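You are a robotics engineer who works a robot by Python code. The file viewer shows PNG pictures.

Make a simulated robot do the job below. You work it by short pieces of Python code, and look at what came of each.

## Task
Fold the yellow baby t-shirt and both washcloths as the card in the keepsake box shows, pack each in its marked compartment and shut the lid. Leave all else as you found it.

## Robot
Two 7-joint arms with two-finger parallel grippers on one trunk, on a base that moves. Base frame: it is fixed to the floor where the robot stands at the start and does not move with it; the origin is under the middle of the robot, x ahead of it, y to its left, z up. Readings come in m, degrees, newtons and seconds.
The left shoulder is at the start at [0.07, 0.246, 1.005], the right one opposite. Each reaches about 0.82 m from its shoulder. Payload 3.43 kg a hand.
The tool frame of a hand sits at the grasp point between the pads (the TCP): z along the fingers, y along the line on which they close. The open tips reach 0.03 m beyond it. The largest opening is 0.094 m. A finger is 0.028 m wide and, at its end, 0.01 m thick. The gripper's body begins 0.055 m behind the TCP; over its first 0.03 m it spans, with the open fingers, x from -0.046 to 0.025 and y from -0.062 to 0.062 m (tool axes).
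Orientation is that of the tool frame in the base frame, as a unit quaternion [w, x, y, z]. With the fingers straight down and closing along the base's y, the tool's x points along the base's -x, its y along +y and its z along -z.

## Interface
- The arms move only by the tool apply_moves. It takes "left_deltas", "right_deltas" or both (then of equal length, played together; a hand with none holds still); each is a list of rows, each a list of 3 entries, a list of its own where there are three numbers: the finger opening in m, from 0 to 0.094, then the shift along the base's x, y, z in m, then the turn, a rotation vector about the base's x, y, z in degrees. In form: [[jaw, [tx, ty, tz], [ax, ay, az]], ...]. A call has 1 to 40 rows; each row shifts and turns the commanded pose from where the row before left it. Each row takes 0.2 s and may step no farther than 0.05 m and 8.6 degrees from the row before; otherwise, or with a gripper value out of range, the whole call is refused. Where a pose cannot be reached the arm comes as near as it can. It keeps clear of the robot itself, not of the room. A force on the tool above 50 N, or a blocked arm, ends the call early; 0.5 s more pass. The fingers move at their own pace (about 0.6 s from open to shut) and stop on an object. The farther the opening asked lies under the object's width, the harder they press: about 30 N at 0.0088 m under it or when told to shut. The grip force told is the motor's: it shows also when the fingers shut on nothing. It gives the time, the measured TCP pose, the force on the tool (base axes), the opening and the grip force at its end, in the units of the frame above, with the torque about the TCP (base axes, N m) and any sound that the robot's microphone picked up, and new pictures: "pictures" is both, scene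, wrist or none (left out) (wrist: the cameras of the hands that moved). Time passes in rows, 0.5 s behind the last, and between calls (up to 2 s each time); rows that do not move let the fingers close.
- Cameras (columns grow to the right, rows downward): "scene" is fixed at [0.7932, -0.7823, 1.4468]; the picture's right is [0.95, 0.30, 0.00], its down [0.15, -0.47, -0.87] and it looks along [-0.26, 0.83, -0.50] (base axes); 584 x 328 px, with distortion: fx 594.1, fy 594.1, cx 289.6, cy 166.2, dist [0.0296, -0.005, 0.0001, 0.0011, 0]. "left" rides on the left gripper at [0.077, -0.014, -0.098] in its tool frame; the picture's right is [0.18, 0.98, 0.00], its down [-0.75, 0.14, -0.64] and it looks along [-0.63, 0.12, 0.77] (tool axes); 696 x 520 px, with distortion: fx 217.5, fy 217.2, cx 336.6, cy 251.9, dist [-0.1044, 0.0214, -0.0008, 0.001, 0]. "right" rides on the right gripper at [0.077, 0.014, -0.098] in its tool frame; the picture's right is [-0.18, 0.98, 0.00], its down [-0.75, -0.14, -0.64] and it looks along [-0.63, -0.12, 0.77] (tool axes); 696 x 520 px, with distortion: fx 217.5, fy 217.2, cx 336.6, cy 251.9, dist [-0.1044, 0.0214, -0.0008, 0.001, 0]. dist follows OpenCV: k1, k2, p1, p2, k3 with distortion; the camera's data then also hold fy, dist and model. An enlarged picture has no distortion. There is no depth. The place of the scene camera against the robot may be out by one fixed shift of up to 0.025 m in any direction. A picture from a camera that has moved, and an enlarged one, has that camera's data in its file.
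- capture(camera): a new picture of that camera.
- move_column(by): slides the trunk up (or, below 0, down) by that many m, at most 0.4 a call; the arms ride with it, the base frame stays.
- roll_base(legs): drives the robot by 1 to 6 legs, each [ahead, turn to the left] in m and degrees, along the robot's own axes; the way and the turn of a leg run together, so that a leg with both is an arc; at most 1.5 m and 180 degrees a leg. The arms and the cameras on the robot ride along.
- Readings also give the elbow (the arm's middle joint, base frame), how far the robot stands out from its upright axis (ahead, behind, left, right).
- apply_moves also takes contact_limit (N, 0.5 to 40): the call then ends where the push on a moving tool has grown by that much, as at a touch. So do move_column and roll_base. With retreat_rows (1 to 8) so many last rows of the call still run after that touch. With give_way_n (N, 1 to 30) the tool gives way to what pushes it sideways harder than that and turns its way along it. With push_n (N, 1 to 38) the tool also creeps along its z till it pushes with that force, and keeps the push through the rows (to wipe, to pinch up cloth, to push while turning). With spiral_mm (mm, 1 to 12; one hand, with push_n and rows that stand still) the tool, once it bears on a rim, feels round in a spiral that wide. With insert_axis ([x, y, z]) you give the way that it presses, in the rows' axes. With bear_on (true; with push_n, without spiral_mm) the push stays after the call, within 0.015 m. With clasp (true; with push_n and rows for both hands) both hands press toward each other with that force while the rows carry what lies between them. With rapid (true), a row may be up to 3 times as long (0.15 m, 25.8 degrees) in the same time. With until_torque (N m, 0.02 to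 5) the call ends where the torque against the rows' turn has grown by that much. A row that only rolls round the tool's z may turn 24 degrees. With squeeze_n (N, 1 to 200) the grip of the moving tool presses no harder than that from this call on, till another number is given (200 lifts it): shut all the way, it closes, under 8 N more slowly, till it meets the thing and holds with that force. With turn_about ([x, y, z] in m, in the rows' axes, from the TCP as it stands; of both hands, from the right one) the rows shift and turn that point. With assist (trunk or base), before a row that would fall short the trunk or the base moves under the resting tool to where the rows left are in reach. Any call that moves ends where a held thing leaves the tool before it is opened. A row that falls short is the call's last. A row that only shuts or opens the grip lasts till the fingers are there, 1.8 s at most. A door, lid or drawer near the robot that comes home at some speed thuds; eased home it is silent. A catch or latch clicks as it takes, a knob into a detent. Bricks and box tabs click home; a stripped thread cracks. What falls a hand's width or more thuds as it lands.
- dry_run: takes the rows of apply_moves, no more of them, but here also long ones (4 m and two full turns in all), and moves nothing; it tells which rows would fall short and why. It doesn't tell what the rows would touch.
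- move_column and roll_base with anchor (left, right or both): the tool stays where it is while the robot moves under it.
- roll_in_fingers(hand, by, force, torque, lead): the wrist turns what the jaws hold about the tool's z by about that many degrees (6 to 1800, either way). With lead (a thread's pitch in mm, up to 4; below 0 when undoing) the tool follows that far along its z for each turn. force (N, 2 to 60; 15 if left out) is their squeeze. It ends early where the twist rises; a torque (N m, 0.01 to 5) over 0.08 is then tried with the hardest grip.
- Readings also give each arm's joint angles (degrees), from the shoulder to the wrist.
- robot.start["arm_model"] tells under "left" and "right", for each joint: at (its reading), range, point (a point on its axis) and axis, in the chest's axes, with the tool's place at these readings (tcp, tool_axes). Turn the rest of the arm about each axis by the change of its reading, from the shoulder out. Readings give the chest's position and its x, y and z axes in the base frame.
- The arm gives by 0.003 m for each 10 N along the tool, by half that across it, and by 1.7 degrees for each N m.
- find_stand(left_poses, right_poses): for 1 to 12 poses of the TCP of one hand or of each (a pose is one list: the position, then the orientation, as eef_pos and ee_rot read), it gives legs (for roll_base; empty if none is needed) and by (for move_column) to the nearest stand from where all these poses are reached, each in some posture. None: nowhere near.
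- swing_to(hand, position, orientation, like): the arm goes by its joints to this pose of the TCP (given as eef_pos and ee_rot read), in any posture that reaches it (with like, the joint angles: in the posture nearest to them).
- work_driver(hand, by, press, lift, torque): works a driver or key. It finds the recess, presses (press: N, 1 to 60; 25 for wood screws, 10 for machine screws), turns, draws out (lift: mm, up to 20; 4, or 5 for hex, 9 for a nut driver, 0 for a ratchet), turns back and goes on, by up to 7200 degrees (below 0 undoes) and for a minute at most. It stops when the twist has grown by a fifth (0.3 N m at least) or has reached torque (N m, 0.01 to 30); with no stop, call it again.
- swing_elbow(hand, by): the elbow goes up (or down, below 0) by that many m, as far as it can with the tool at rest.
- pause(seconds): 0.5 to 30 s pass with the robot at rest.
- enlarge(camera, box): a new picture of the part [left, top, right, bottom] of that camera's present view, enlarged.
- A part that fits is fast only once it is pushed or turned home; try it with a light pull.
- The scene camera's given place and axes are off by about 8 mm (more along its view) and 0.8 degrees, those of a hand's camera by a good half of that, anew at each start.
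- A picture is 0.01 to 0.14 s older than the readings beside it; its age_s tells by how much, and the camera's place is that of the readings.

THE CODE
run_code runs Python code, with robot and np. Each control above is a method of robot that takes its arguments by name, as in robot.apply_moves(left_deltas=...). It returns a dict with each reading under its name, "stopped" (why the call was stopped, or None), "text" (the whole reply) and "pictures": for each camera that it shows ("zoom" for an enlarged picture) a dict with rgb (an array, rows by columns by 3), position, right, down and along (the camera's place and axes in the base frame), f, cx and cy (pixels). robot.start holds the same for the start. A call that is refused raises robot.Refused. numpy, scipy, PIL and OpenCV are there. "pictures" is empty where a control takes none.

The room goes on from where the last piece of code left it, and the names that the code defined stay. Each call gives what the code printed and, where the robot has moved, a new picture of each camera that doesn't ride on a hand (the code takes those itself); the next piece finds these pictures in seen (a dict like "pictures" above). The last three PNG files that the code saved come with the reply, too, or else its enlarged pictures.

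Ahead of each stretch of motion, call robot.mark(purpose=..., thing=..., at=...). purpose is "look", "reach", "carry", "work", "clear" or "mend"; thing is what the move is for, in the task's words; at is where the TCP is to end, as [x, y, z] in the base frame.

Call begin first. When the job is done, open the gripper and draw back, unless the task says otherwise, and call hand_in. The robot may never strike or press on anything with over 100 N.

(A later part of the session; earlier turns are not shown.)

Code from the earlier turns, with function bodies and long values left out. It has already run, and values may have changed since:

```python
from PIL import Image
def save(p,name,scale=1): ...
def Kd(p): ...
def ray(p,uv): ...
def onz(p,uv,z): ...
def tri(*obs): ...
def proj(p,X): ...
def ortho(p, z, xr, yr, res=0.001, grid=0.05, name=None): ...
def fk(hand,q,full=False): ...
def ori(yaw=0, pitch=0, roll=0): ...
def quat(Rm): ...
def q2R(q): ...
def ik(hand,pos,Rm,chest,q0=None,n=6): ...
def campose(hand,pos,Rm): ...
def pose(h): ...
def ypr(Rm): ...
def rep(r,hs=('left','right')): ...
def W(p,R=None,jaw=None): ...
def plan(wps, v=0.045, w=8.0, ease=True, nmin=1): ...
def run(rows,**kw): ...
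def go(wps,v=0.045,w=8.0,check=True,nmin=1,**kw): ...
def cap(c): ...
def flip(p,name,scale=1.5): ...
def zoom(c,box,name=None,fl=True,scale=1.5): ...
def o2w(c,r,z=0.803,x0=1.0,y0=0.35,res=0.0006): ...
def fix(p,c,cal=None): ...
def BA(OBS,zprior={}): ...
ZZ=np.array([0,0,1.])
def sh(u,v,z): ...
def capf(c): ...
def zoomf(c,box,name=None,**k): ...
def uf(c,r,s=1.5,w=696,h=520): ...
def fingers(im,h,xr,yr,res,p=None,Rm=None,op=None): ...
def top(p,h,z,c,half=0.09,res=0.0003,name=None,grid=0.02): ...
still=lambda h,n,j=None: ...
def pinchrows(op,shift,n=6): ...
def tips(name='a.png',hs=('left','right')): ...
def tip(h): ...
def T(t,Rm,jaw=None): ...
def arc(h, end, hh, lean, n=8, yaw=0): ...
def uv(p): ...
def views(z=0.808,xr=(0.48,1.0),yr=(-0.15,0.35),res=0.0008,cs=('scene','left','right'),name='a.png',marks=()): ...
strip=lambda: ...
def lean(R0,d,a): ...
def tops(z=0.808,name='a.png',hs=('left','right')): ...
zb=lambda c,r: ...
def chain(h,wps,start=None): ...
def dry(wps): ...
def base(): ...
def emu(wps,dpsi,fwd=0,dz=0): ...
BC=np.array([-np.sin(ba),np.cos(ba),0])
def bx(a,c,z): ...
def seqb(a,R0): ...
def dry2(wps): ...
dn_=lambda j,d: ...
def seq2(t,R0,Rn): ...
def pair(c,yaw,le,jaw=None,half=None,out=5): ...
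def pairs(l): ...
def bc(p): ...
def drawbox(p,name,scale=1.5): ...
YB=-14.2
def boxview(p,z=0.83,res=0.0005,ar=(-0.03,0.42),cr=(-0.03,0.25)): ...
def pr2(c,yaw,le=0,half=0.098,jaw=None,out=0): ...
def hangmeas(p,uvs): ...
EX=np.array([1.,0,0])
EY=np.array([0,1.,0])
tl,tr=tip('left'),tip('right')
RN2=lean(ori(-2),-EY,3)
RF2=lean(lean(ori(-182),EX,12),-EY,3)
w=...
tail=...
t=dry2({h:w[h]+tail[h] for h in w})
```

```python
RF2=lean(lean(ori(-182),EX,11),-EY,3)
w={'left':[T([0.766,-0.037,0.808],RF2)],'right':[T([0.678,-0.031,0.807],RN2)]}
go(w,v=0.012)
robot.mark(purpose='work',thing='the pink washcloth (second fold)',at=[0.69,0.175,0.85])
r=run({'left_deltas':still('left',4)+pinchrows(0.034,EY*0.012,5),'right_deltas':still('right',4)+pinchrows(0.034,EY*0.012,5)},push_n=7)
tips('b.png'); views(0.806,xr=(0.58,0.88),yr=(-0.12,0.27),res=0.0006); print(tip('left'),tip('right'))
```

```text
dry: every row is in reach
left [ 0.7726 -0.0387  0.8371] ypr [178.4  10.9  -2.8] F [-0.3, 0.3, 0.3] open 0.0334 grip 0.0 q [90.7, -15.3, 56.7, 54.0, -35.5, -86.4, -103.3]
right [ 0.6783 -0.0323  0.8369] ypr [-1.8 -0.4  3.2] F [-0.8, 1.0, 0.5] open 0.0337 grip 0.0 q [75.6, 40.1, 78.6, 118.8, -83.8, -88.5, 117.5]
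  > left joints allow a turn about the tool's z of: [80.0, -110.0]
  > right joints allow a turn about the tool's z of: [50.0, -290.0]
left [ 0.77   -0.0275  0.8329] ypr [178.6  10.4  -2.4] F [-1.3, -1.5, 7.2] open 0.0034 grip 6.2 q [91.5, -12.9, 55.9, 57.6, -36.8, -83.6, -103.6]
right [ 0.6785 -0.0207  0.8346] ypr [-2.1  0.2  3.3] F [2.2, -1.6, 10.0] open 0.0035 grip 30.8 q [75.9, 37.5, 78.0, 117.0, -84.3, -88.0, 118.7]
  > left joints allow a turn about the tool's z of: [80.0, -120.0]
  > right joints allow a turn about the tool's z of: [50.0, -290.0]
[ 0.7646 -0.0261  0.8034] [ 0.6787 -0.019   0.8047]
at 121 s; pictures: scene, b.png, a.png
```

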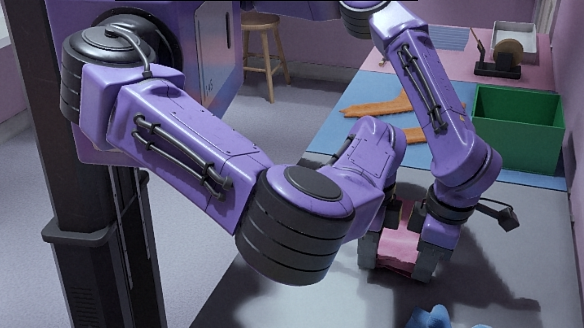

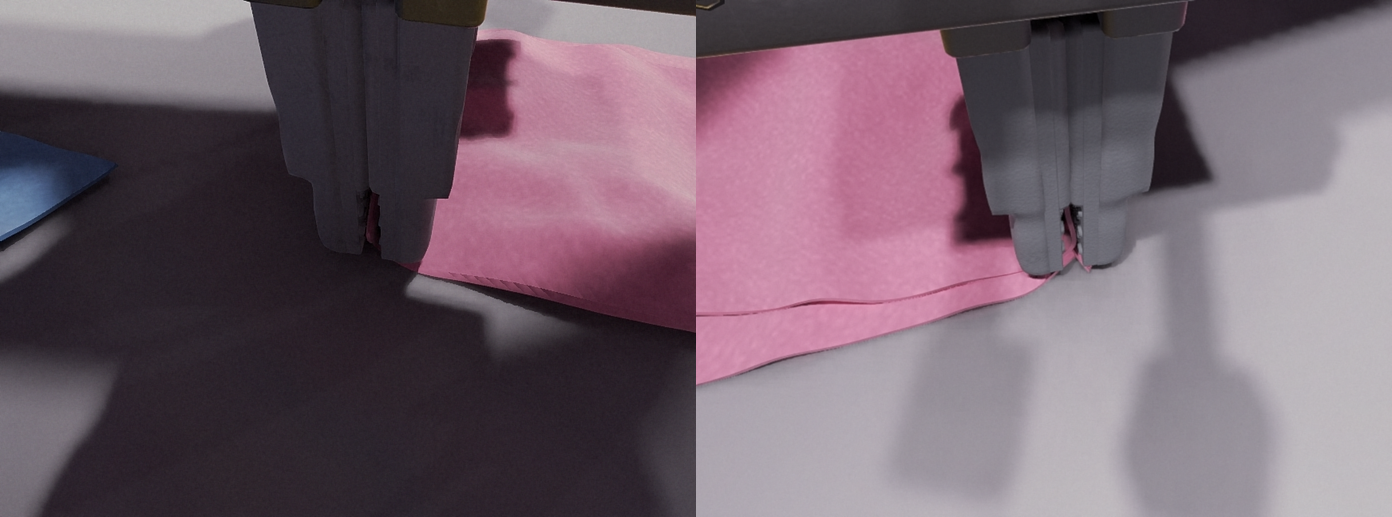

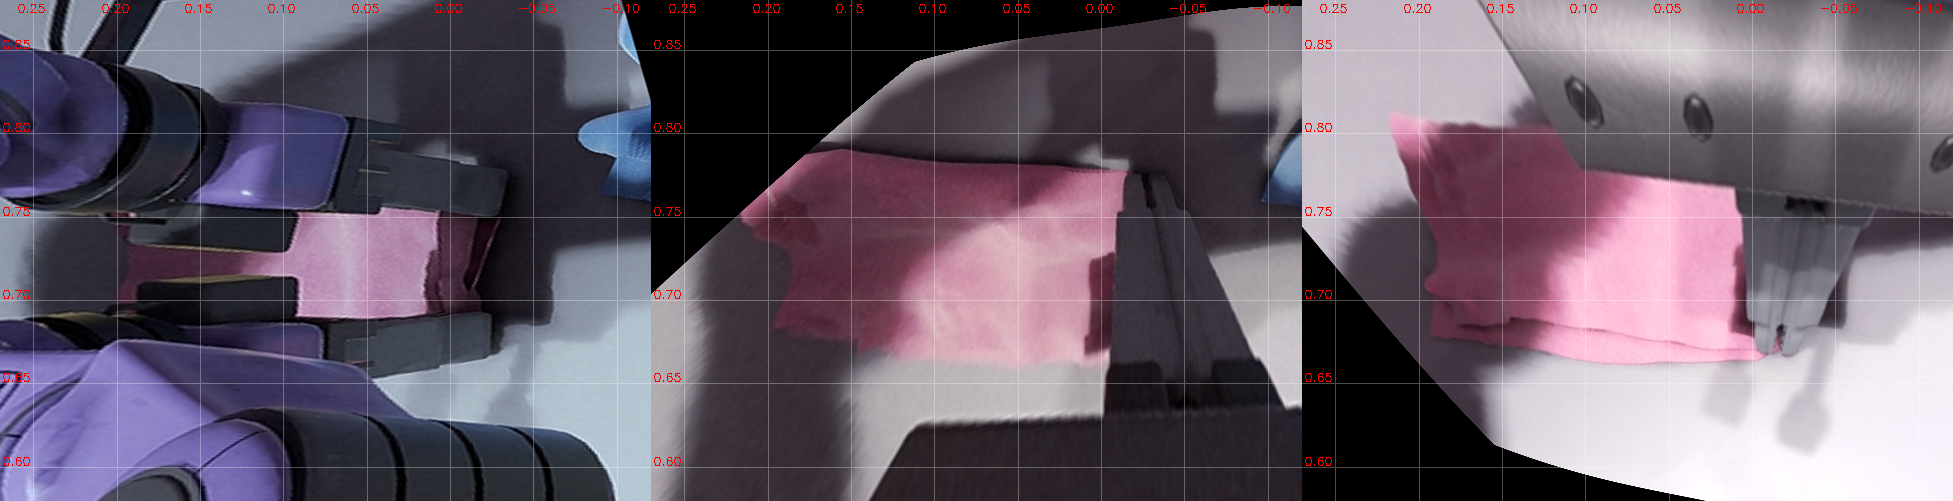

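```python
go({'left':arc('left',[0.777,0.168,0.82],0.065,20,n=9,yaw=-2),'right':arc('right',[0.690,0.172,0.82],0.065,20,n=9,yaw=-2)},v=0.024)
tips('b.png'); views(0.81,xr=(0.6,0.85),yr=(0.0,0.25),res=0.0005); zoom('scene',[340,160,490,270],'c.png',scale=2);
```

```text
dry: every row is in reach
left [0.7841 0.1784 0.8451] ypr [173.1  10.2  17.9] F [-1.6, 0.1, -0.3] open 0.0032 grip 6.2 q [92.4, 29.7, 61.2, 80.9, -39.3, -74.3, -133.8]
right [0.6902 0.1813 0.8453] ypr [ -4.1   0.  -16.7] F [1.2, 1.2, -0.2] open 0.0023 grip 29.8 q [80.0, -18.5, 73.9, 57.8, -55.6, -110.5, 125.5]
  > left joints allow a turn about the tool's z of: [40.0, -150.0]
  > right joints allow a turn about the tool's z of: [50.0, -300.0]
at 124 s; pictures: scene, b.png, a.png, c.png
```

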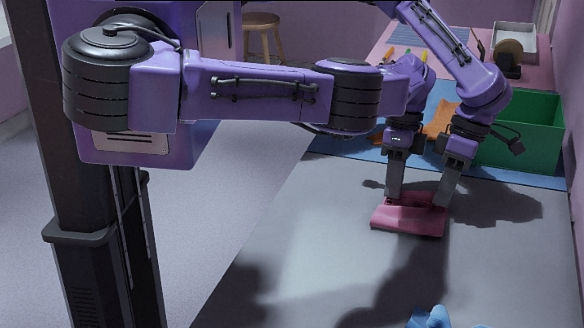

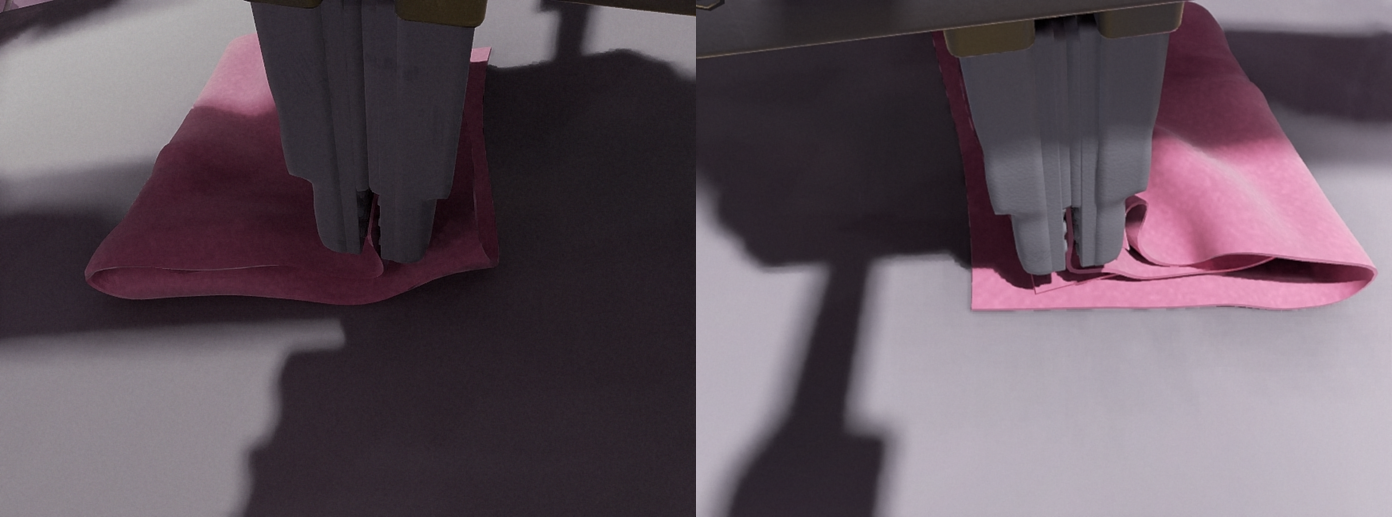

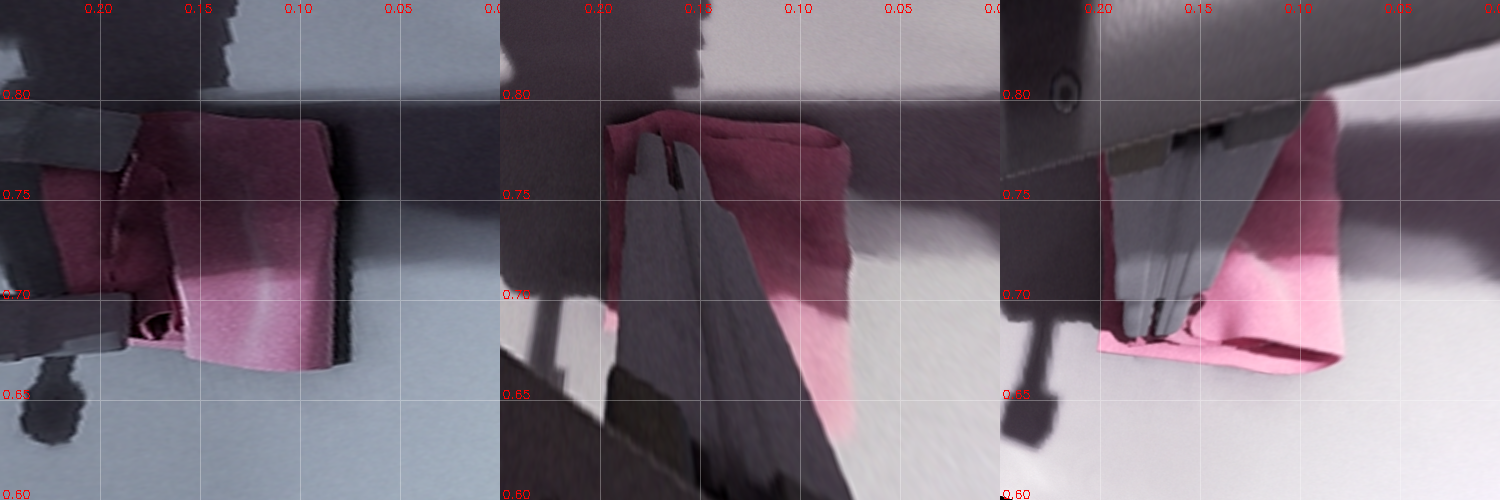

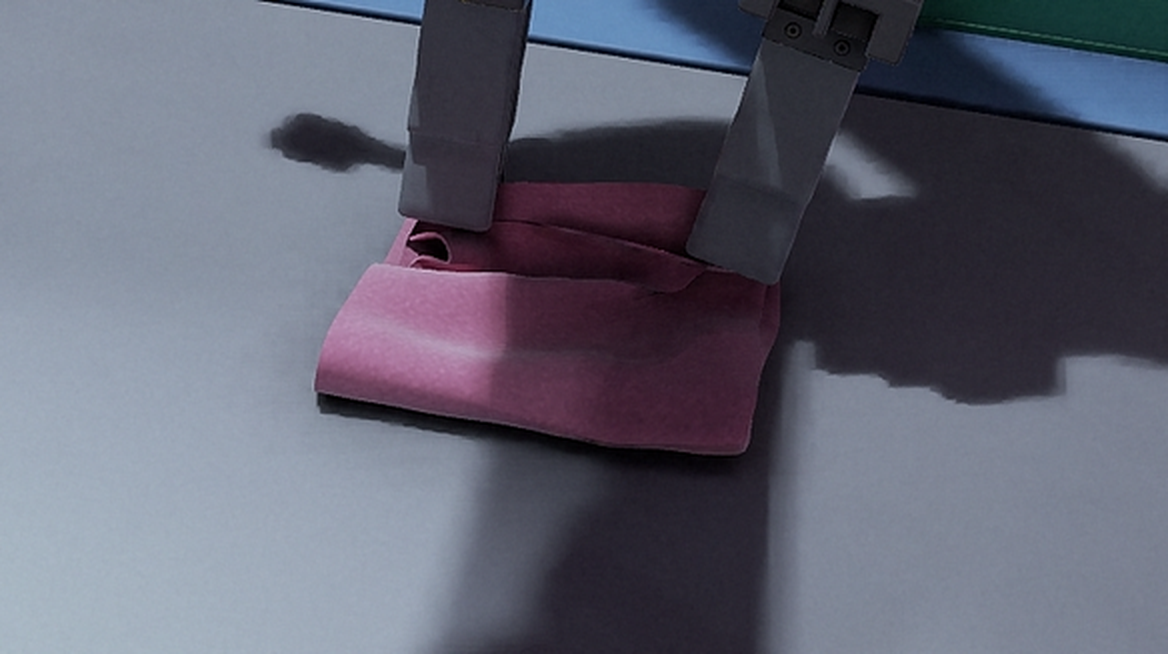

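```python
zoom('right',[270,170,370,245],'c.png',scale=1.3)
run({h+'_deltas':[dn_(0,EY*0.002-ZZ*0.002),dn_(0.016,EY*0.006),dn_(0.016,[0,0,0])] for h in('left','right')})
robot.mark(purpose='clear',thing='the pink washcloth',at=[0.72,0.085,0.89])
tl,tr=tip('left'),tip('right'); Rl,Rr=pose('left')[1],pose('right')[1]
w={'left':[T(tl+EY*0.018,lean(Rl,-EY,6),0.016),T(tl+EY*0.032+ZZ*0.012,lean(Rl,-EY,12),0.02),T(tl+EY*0.045+ZZ*0.05+EX*0.01,lean(Rl,-EY,16),0.03),T([0.80,0.27,0.95],ori(-160),0.03)],
   'right':[T(tr+EY*0.018,lean(Rr,-EY,6),0.016),T(tr+EY*0.032+ZZ*0.012,lean(Rr,-EY,12),0.02),T(tr+EY*0.02+ZZ*0.05,lean(Rr,-EY,16),0.03),T([0.715,0.095,0.875],lean(ori(-2),-EY,2),0.04)]}
go(w,v=0.022)
views(0.812,xr=(0.6,0.85),yr=(0.0,0.25),res=0.0005); zoom('right',[250,100,470,290],'b.png',scale=1.5);
```

```text
left [0.7841 0.186  0.843 ] ypr [173.1  10.2  17.9] F [-1.0, -0.3, -0.6] open 0.0163 grip 0.1 q [92.2, 30.4, 61.0, 80.8, -39.3, -74.4, -134.7]
right [0.6904 0.1895 0.8427] ypr [ -4.1   0.  -16.7] F [-0.4, 1.4, -0.6] open 0.0164 grip 0.1 q [79.2, -20.8, 73.6, 54.1, -55.6, -110.5, 124.2]
  > left joints allow a turn about the tool's z of: [40.0, -150.0]
  > right joints allow a turn about the tool's z of: [50.0, -250.0]
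dry: every row is in reach
left [0.8003 0.2704 0.9797] ypr [-160.3   -0.    -0.1] F [0.1, -0.2, 0.0] open 0.0293 grip 0.0 q [119.3, 37.2, 50.4, 94.3, -43.6, -82.0, -99.9]
right [0.7146 0.0937 0.9046] ypr [-1.8 -0.1  2.1] F [-0.1, 1.3, -0.1] open 0.0406 grip 0.1 q [85.4, 15.2, 81.9, 97.1, -67.0, -94.9, 121.0]
  > left joints allow a turn about the tool's z of: [80.0, -310.0]
  > right joints allow a turn about the tool's z of: [90.0, -300.0]
at 128 s; pictures: scene, c.png, a.png, b.png
```

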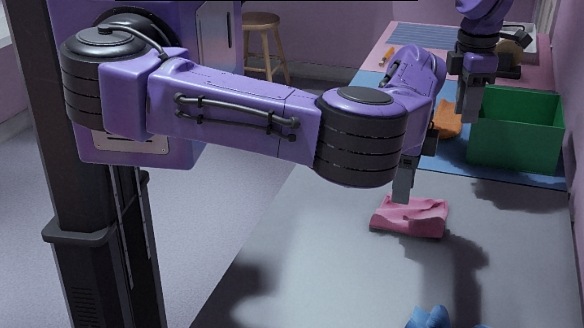

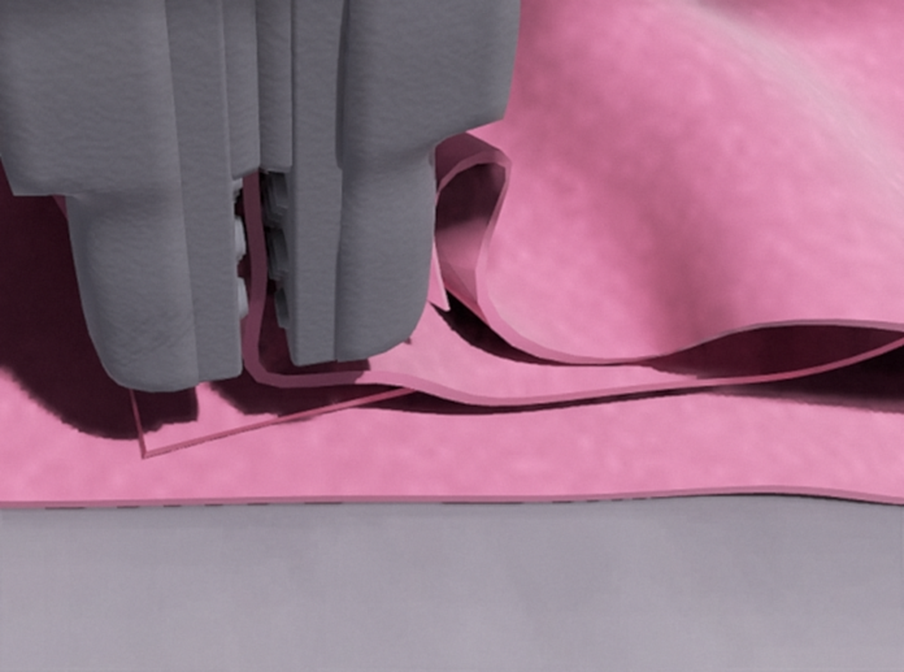

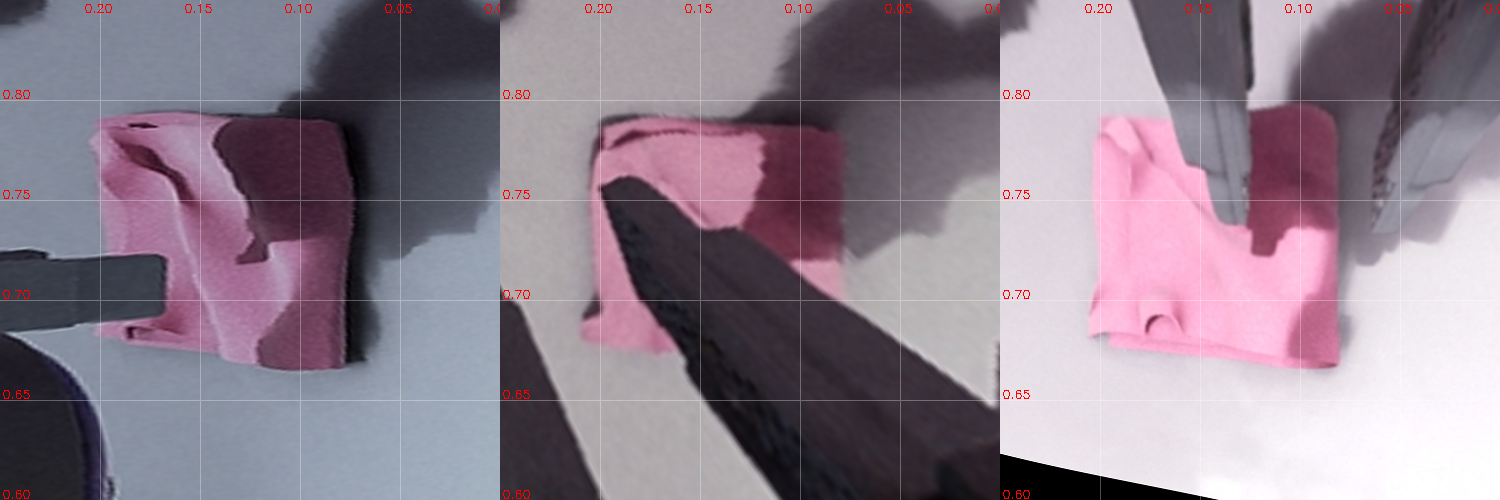

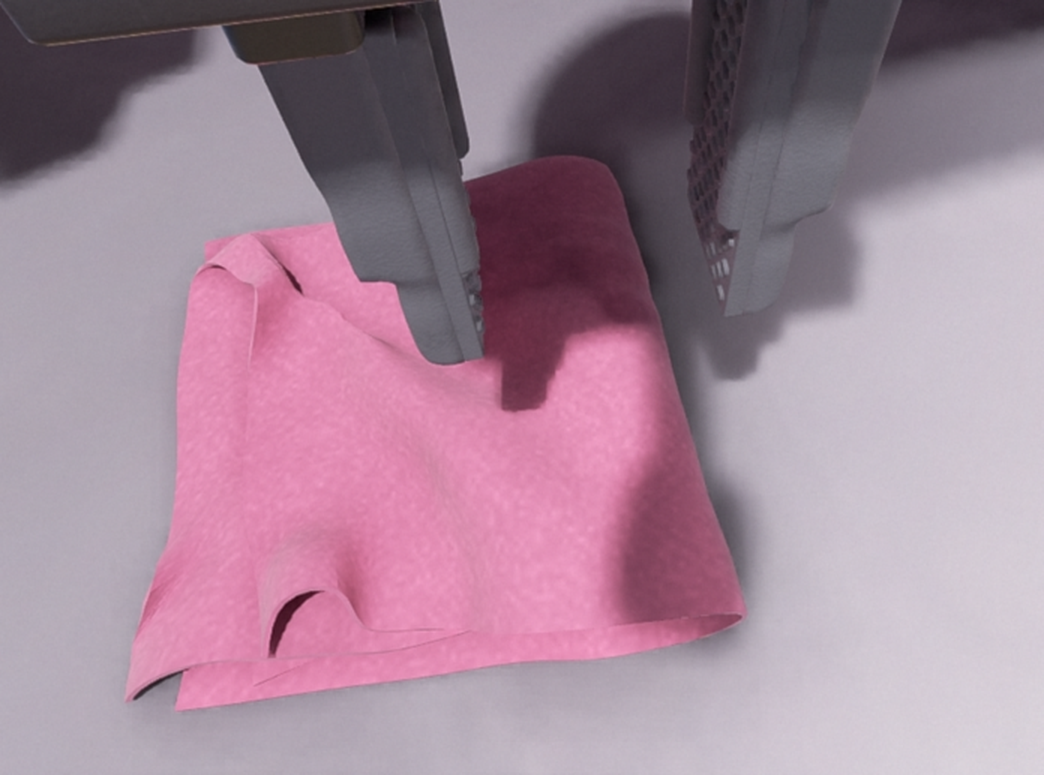

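```python
robot.mark(purpose='reach',thing='the folded pink washcloth',at=[0.729,0.088,0.834])
RG=lean(ori(-1),-EY,4)
go({'right':[T([0.728,0.089,0.84],RG,0.044),T([0.729,0.089,0.809],RG)]},v=0.02)
r=run({'right_deltas':still('right',4)+pinchrows(0.044,EY*0.017,6)},push_n=7)
zoom('right',[230,100,470,290],'b.png',scale=1.5); zoom('scene',[340,160,490,270],'c.png',scale=1.5);
```

```text
dry: every row is in reach
right [0.7292 0.0874 0.8387] ypr [-1.1 -0.   3.6] F [-0.5, 0.6, -0.4] open 0.0436 grip 0.0 q [77.7, 15.6, 79.9, 92.1, -76.9, -87.8, 113.7]
  > right joints allow a turn about the tool's z of: [60.0, -280.0]
right [0.7294 0.1038 0.8336] ypr [-0.9 -0.1  3.9] F [-0.4, -1.5, 7.5] open 0.0043 grip 30.2 q [77.5, 12.3, 79.3, 88.4, -76.8, -86.4, 112.6]
  > right joints allow a turn about the tool's z of: [60.0, -280.0]
at 132 s; pictures: scene, b.png, c.png
```

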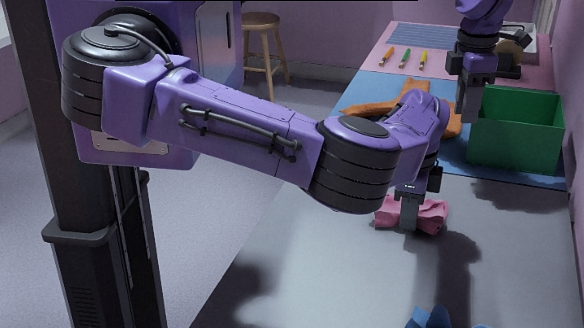

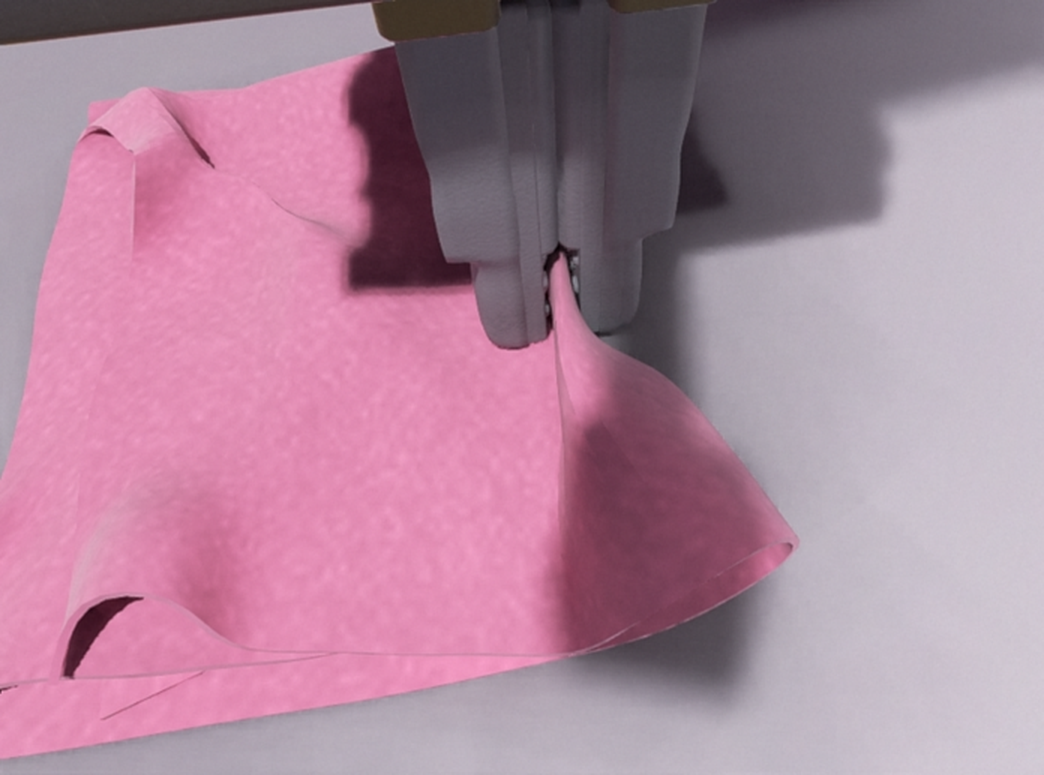

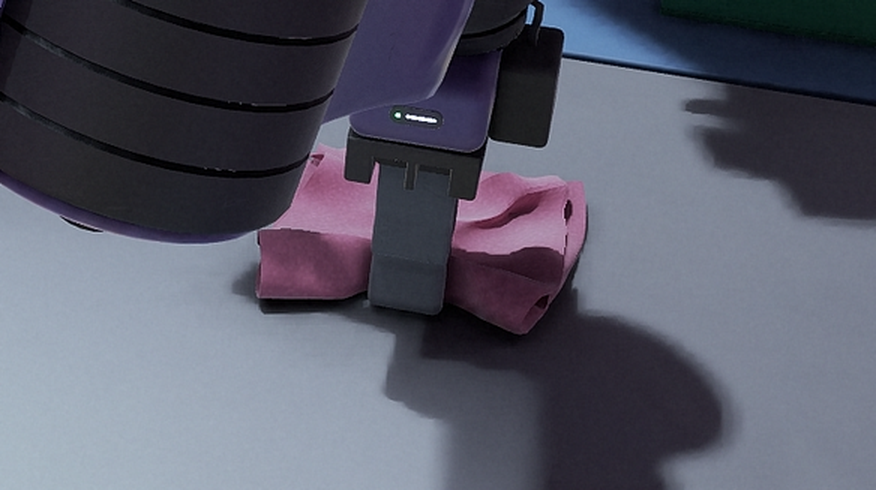

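```python
robot.mark(purpose='carry',thing='the folded pink washcloth',at=bx(0.296,0.15,0.85).tolist())
t0=tip('right')
r=go({'right':[T(t0+EY*0.015+ZZ*0.05,ori(-1)),T(t0+EY*0.02+ZZ*0.13,ori(-2)),T([0.77,0.0,1.01],ori(-5)),T([0.82,-0.12,1.03],lean(ori(-10),BC,5))]},v=0.03)
print(r['right_elbow'],r['chest position'])
zoom('right',[230,80,470,290],'b.png',scale=1.5); zoom('scene',[380,100,584,300],'c.png',scale=1.5);
```

```text
dry: every row is in reach
right [ 0.8205 -0.1169  1.0564] ypr [-10.1  -0.3  -4.9] F [-0.3, 1.0, -0.8] open 0.0039 grip 30.3 q [103.7, 44.0, 84.4, 99.0, -40.1, -120.0, 113.3]
  > right joints allow a turn about the tool's z of: [130.0, -310.0]
[0.644, -0.384, 1.227] [0.2959, -0.0013, 1.1751]
at 137 s; pictures: scene, b.png, c.png
```

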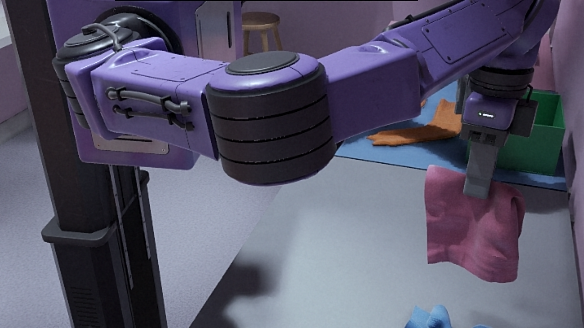

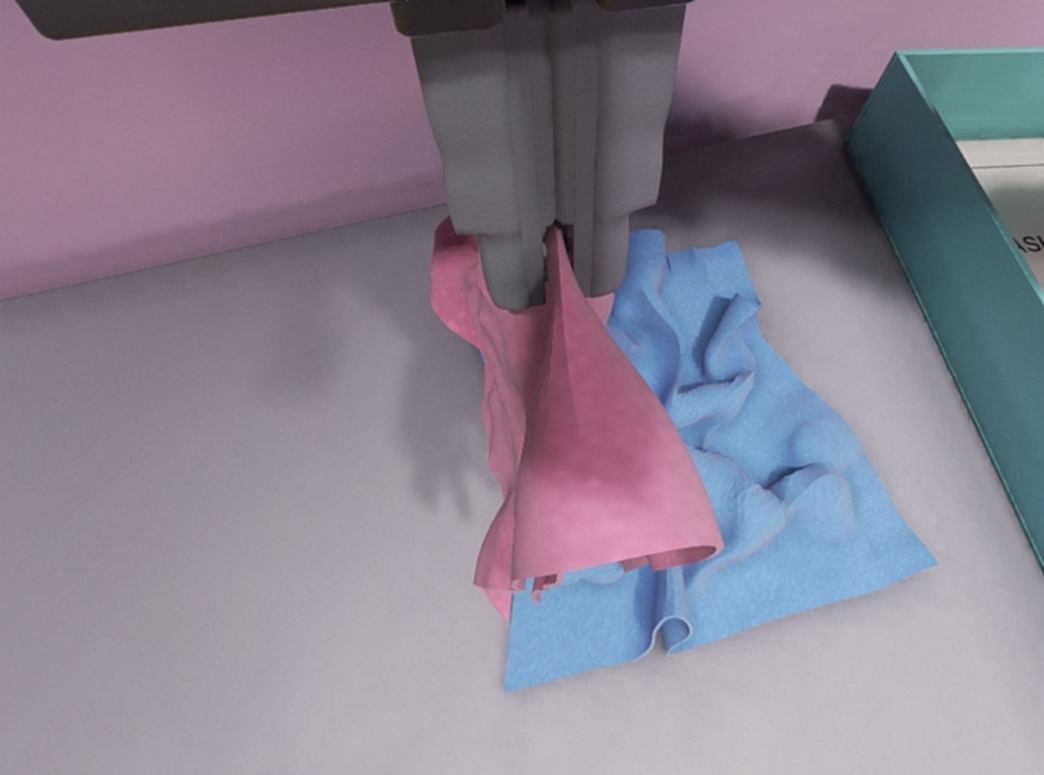

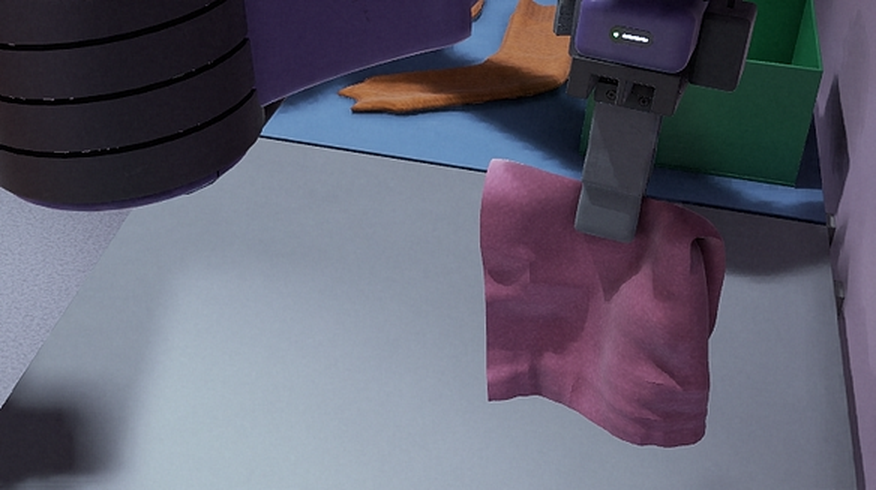

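```python
r=rep(robot.swing_elbow(hand='right',by=0.11),['right']); print(r['right_elbow'])
RB=ori(YB)
r=go({'right':[T(bx(0.297,0.25,1.03),lean(RB,BC,10)),T(bx(0.297,0.11,1.01),lean(RB,BC,18)),T(bx(0.297,0.06,0.955),lean(RB,BC,20))]},v=0.035)
print(r['right_elbow'])
p=capf('right'); drawbox(p,'a.png'); zoom('right',[200,60,500,290],'b.png',scale=1.5);
```

```text
right [ 0.82   -0.1168  1.0565] ypr [-10.2  -0.2  -5. ] F [-0.5, 1.4, -1.0] open 0.0039 grip 30.2 q [132.7, 33.8, 47.9, 99.1, -31.4, -92.1, 92.8]
[0.615, -0.35, 1.331]
dry: every row is in reach
right [ 0.8384 -0.5131  0.9833] ypr [-14.    0.1 -20. ] F [-0.1, 1.6, -0.5] open 0.0038 grip 30.3 q [137.0, 70.2, 28.1, 84.4, -60.0, -102.0, 60.6]
  > right joints allow a turn about the tool's z of: [180.0, -230.0]
[0.529, -0.488, 1.238]
at 142 s; pictures: scene, a.png, b.png
```

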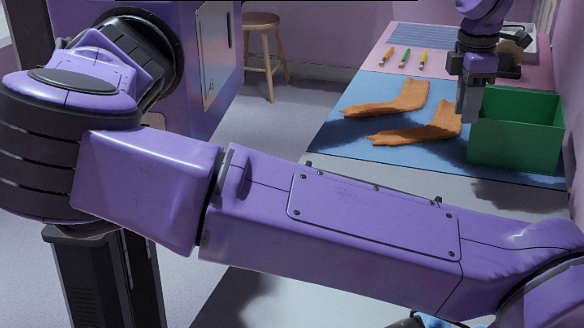

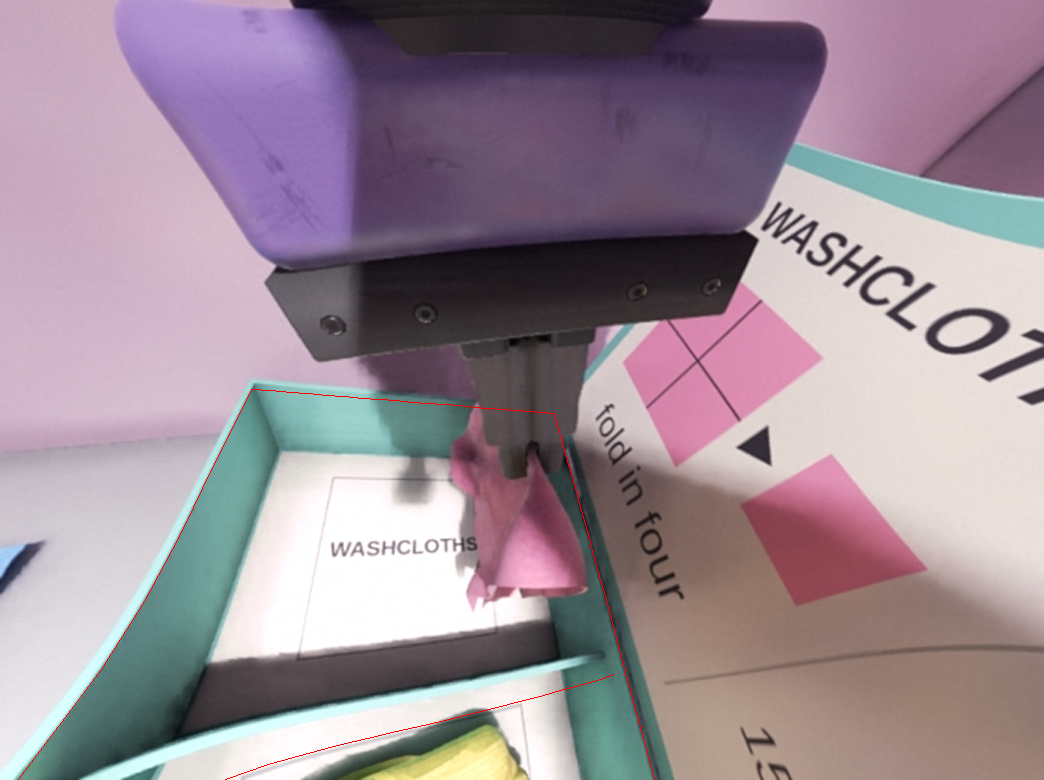

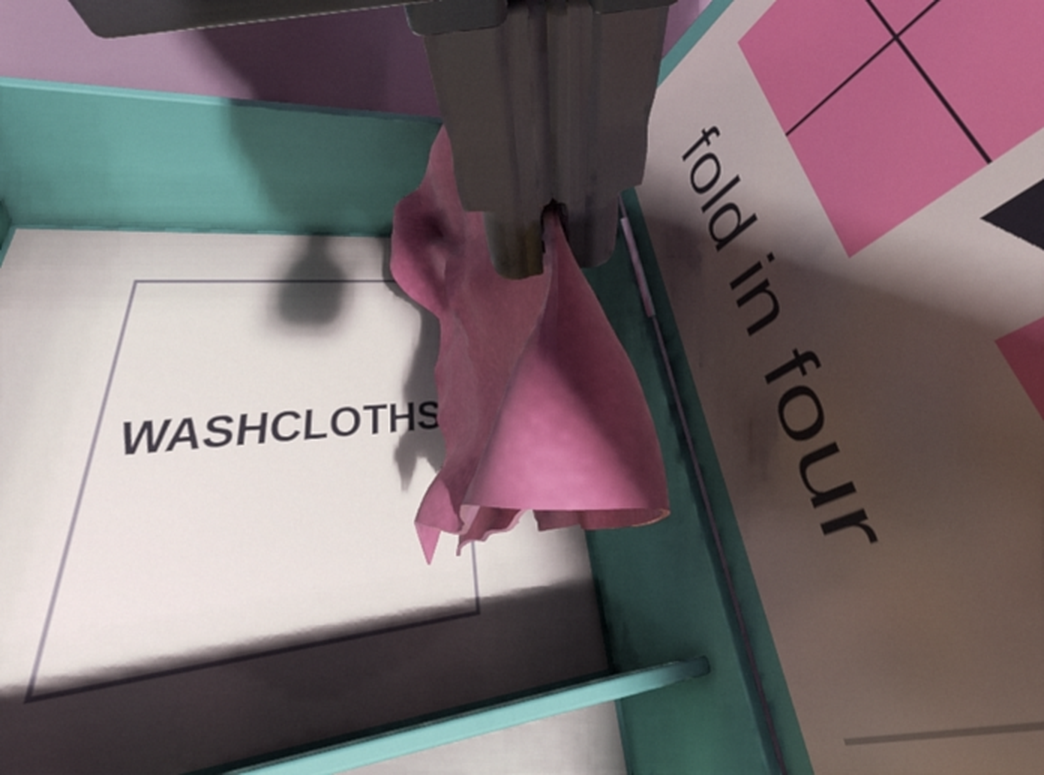

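```python
Zq=zoomf('right',[200,60,500,290]); cs=[bc(onz(Zq,uf(*u,1.5,696,517),0.806)) for u in [(135,281),(28,700),(479,611)]]; print(cs)
AW=(cs[0][0]+cs[1][0])/2; print(AW)
r=rep(robot.swing_elbow(hand='right',by=0.05),['right']); print(r['right_elbow'])
r=go({'right':[T(bx(AW,0.034,0.935),lean(RB,BC,22)),T(bx(AW,0.036,0.916),lean(RB,BC,24)),T(bx(AW,0.065,0.897),lean(RB,BC,25)),T(bx(AW,0.11,0.862),lean(RB,BC,20)),T(bx(AW,0.138,0.836),lean(RB,BC,14)),T(bx(AW,0.15,0.825),lean(RB,BC,10))]},v=0.016,w=4)
print(r['right_elbow'])
zoom('right',[130,80,430,310],'b.png',scale=1.5); flip(cap('right'),'a.png')
```

```text
[array([0.3661, 0.1711, 0.806 ]), array([0.2431, 0.1712, 0.806 ]), array([0.2431, 0.0482, 0.806 ])]
0.3046125327488892
right [ 0.8383 -0.512   0.9832] ypr [-14.    0.1 -20.1] F [0.0, 2.1, -0.9] open 0.0038 grip 29.8 q [145.6, 59.5, 9.2, 84.6, -53.1, -89.0, 54.6]
[0.541, -0.466, 1.283]
dry: every row is in reach
right [ 0.8662 -0.4328  0.855 ] ypr [-14.2  -0.  -10.1] F [0.4, 0.9, -0.4] open 0.0038 grip 30.0 q [118.1, 52.8, 21.4, 78.8, -50.9, -66.9, 51.1]
  > right joints allow a turn about the tool's z of: [180.0, -230.0]
[0.602, -0.434, 1.236]
at 149 s; pictures: scene, b.png, a.png
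```

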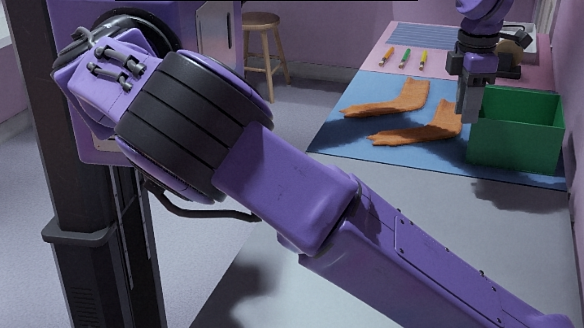

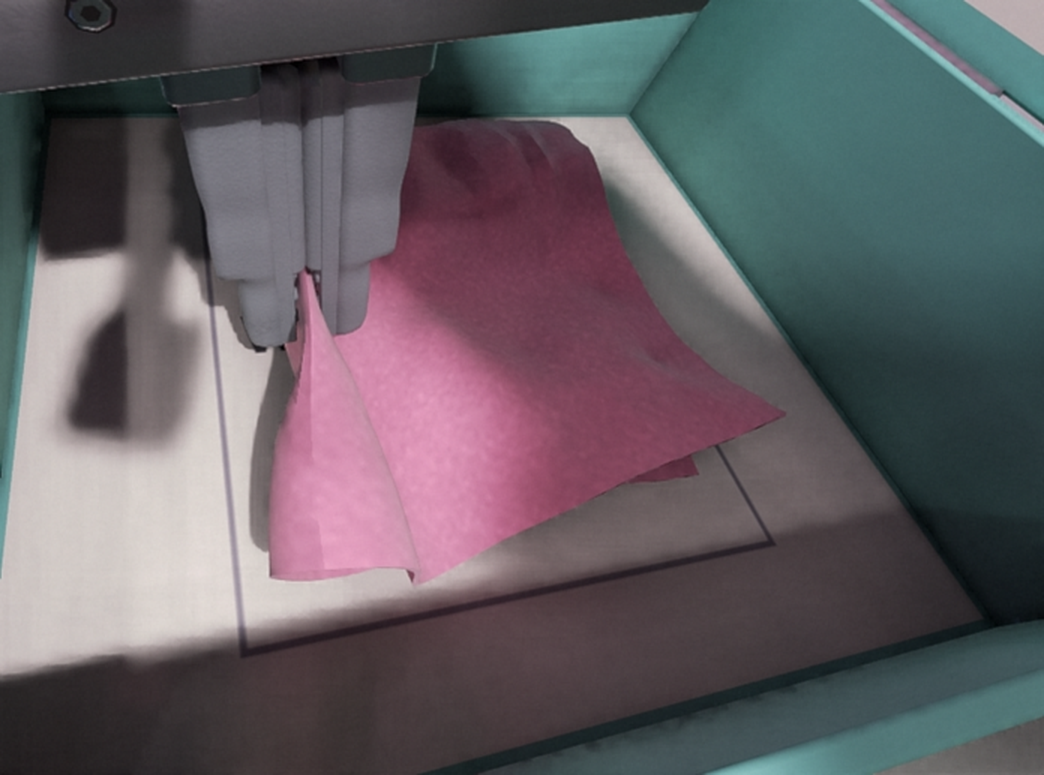

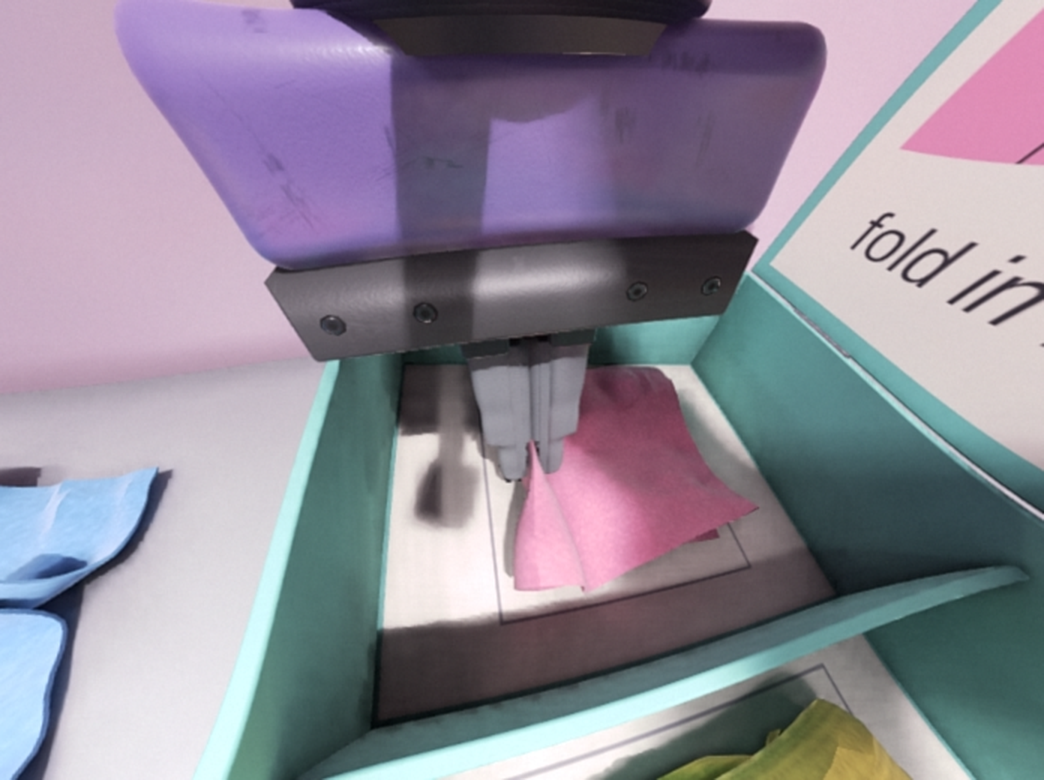

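```python
robot.mark(purpose='clear',thing='the folded pink washcloth',at=bx(AW,0.2,0.99).tolist())
run({'right_deltas':[dn_(0.018,[0,0,0])]*3})
r=go({'right':[T(bx(AW,0.165,0.824),lean(RB,BC,5),0.018),T(bx(AW,0.178,0.83),lean(RB,BC,0),0.018),T(bx(AW,0.178,0.87),RB,0.018),T(bx(AW,0.185,0.92),RB,0.025),T(bx(AW-0.02,0.24,0.96),RB,0.034)]},v=0.022)
p=capf('right'); flip(p,'a.png'); Image.fromarray(boxview(p,0.815)).save('b.png'); zoom('right',[130,40,400,260],'c.png',scale=1.5);
```

```text
right [ 0.8666 -0.4331  0.8546] ypr [-14.2  -0.   -9.9] F [0.1, 0.9, -0.2] open 0.0178 grip 0.2 q [118.0, 52.8, 21.4, 78.7, -50.9, -66.8, 50.9]
  > right joints allow a turn about the tool's z of: [180.0, -230.0]
dry: every row is in reach
right [ 0.8672 -0.3451  0.9899] ypr [-14.3   0.2   0. ] F [-0.1, 0.9, -0.1] open 0.033 grip 0.1 q [138.1, 55.6, 24.9, 91.1, -40.4, -81.8, 61.2]
  > right joints allow a turn about the tool's z of: [170.0, -250.0]
at 153 s; pictures: scene, a.png, b.png, c.png
```

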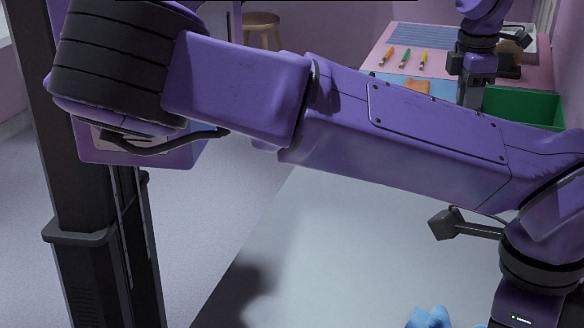

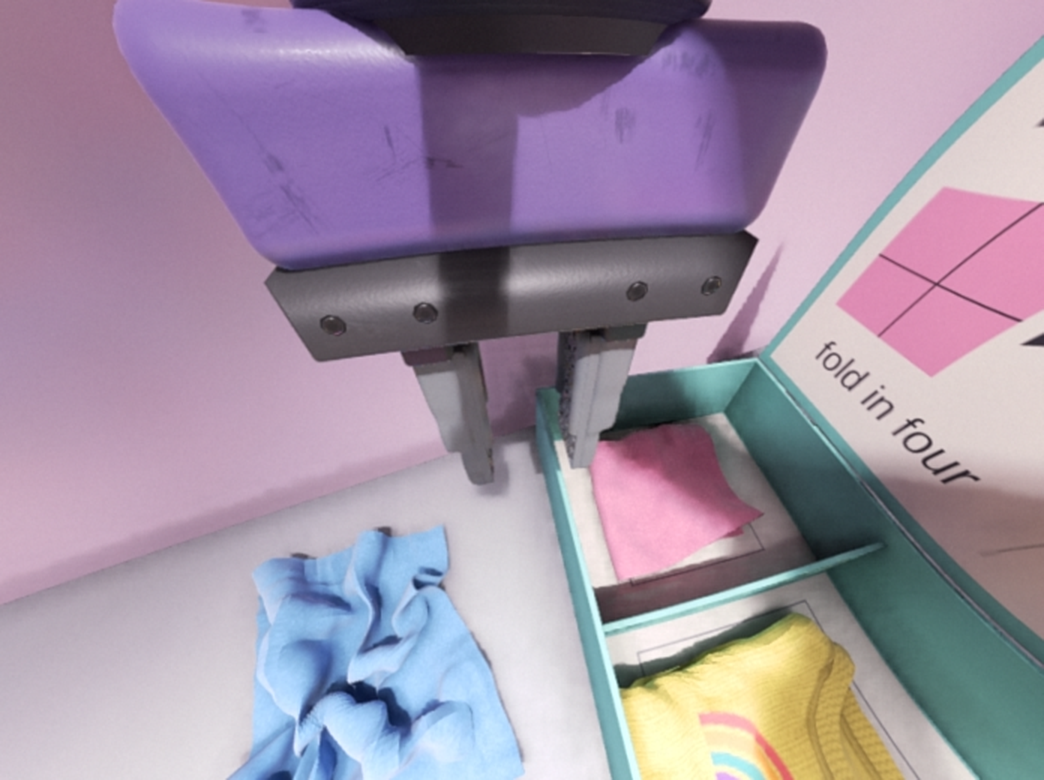

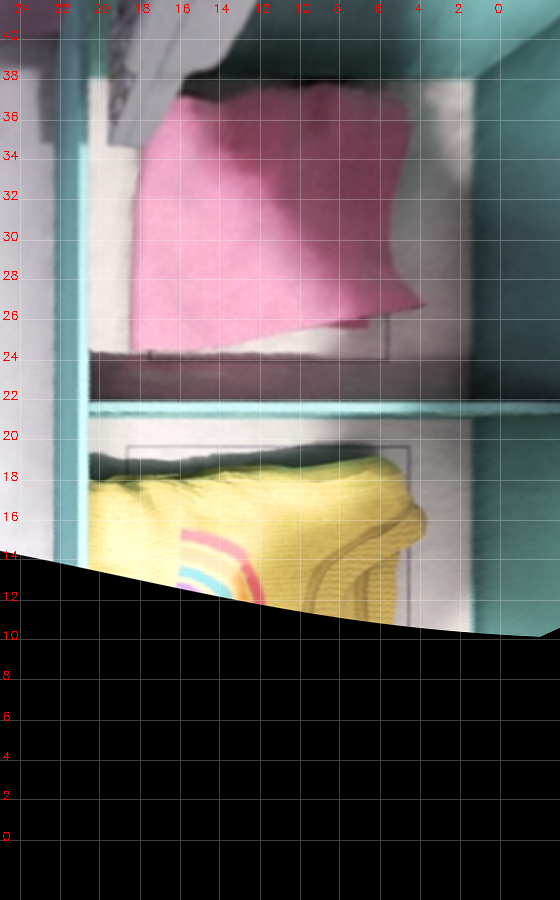

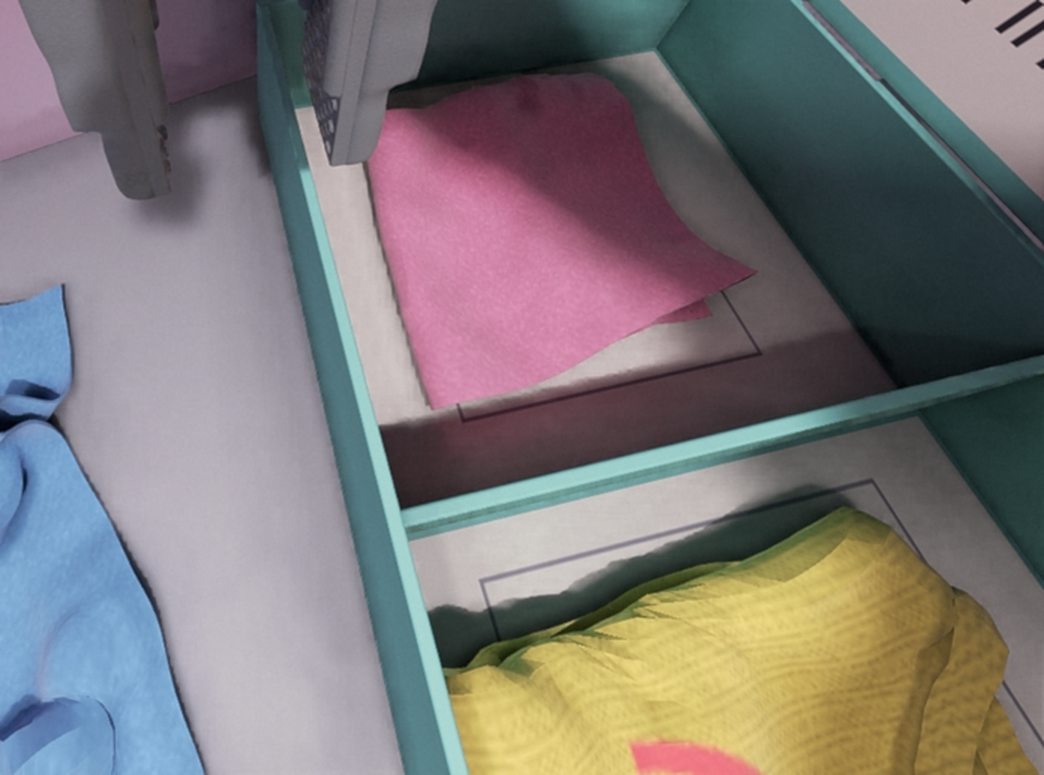

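```python
b,hd=base(); DP=-5-hd
pre={'left':[T([0.77,-0.09,0.92],ori(-99),0.03)],'right':[T([0.755,-0.26,0.93],ori(85),0.03)]}
robot.mark(purpose='reach',thing='the blue washcloth (two corners)',at=[0.774,-0.117,0.832])
go(emu(pre,DP),v=0.045)
r=rep(robot.roll_base(legs=[[0,DP]])); print(r['robot x, y, heading'],r['right_elbow'])
views(0.805,xr=(0.68,0.98),yr=(-0.35,-0.03),res=0.0005,cs=('left','right')); flip(cap('left'),'b.png',1.2); flip(cap('right'),'c.png',1.2)
```

```text
dry: every row is in reach
left [0.7779 0.0206 0.95  ] ypr [-85.8  -0.   -0.2] F [0.2, 0.5, 0.0] open 0.0293 grip 0.0 q [123.0, -5.7, 45.4, 84.1, -25.0, -65.0, -15.6]
right [ 0.8014 -0.1486  0.96  ] ypr [97.9 -0.1 -0.1] F [-0.1, 1.0, -0.9] open 0.03 grip 0.0 q [121.1, 46.6, 49.1, 108.9, -51.9, -80.3, -15.5]
  > left joints allow a turn about the tool's z of: [190.0, -70.0]
  > right joints allow a turn about the tool's z of: [260.0, -170.0]
left [ 0.7709 -0.0869  0.9503] ypr [-98.8   0.   -0.2] F [-0.6, 0.2, 0.1] open 0.0293 grip 0.1 q [123.0, -5.7, 45.4, 84.2, -25.0, -65.0, -15.8]
right [ 0.756  -0.2581  0.9598] ypr [84.9 -0.1 -0.1] F [-0.5, 1.2, -0.7] open 0.03 grip 0.1 q [121.2, 46.7, 49.0, 108.9, -51.9, -80.3, -15.5]
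[0.2946, -0.0014, -5.1] [0.519, -0.465, 1.269]
at 158 s; pictures: scene, a.png, b.png, c.png
```

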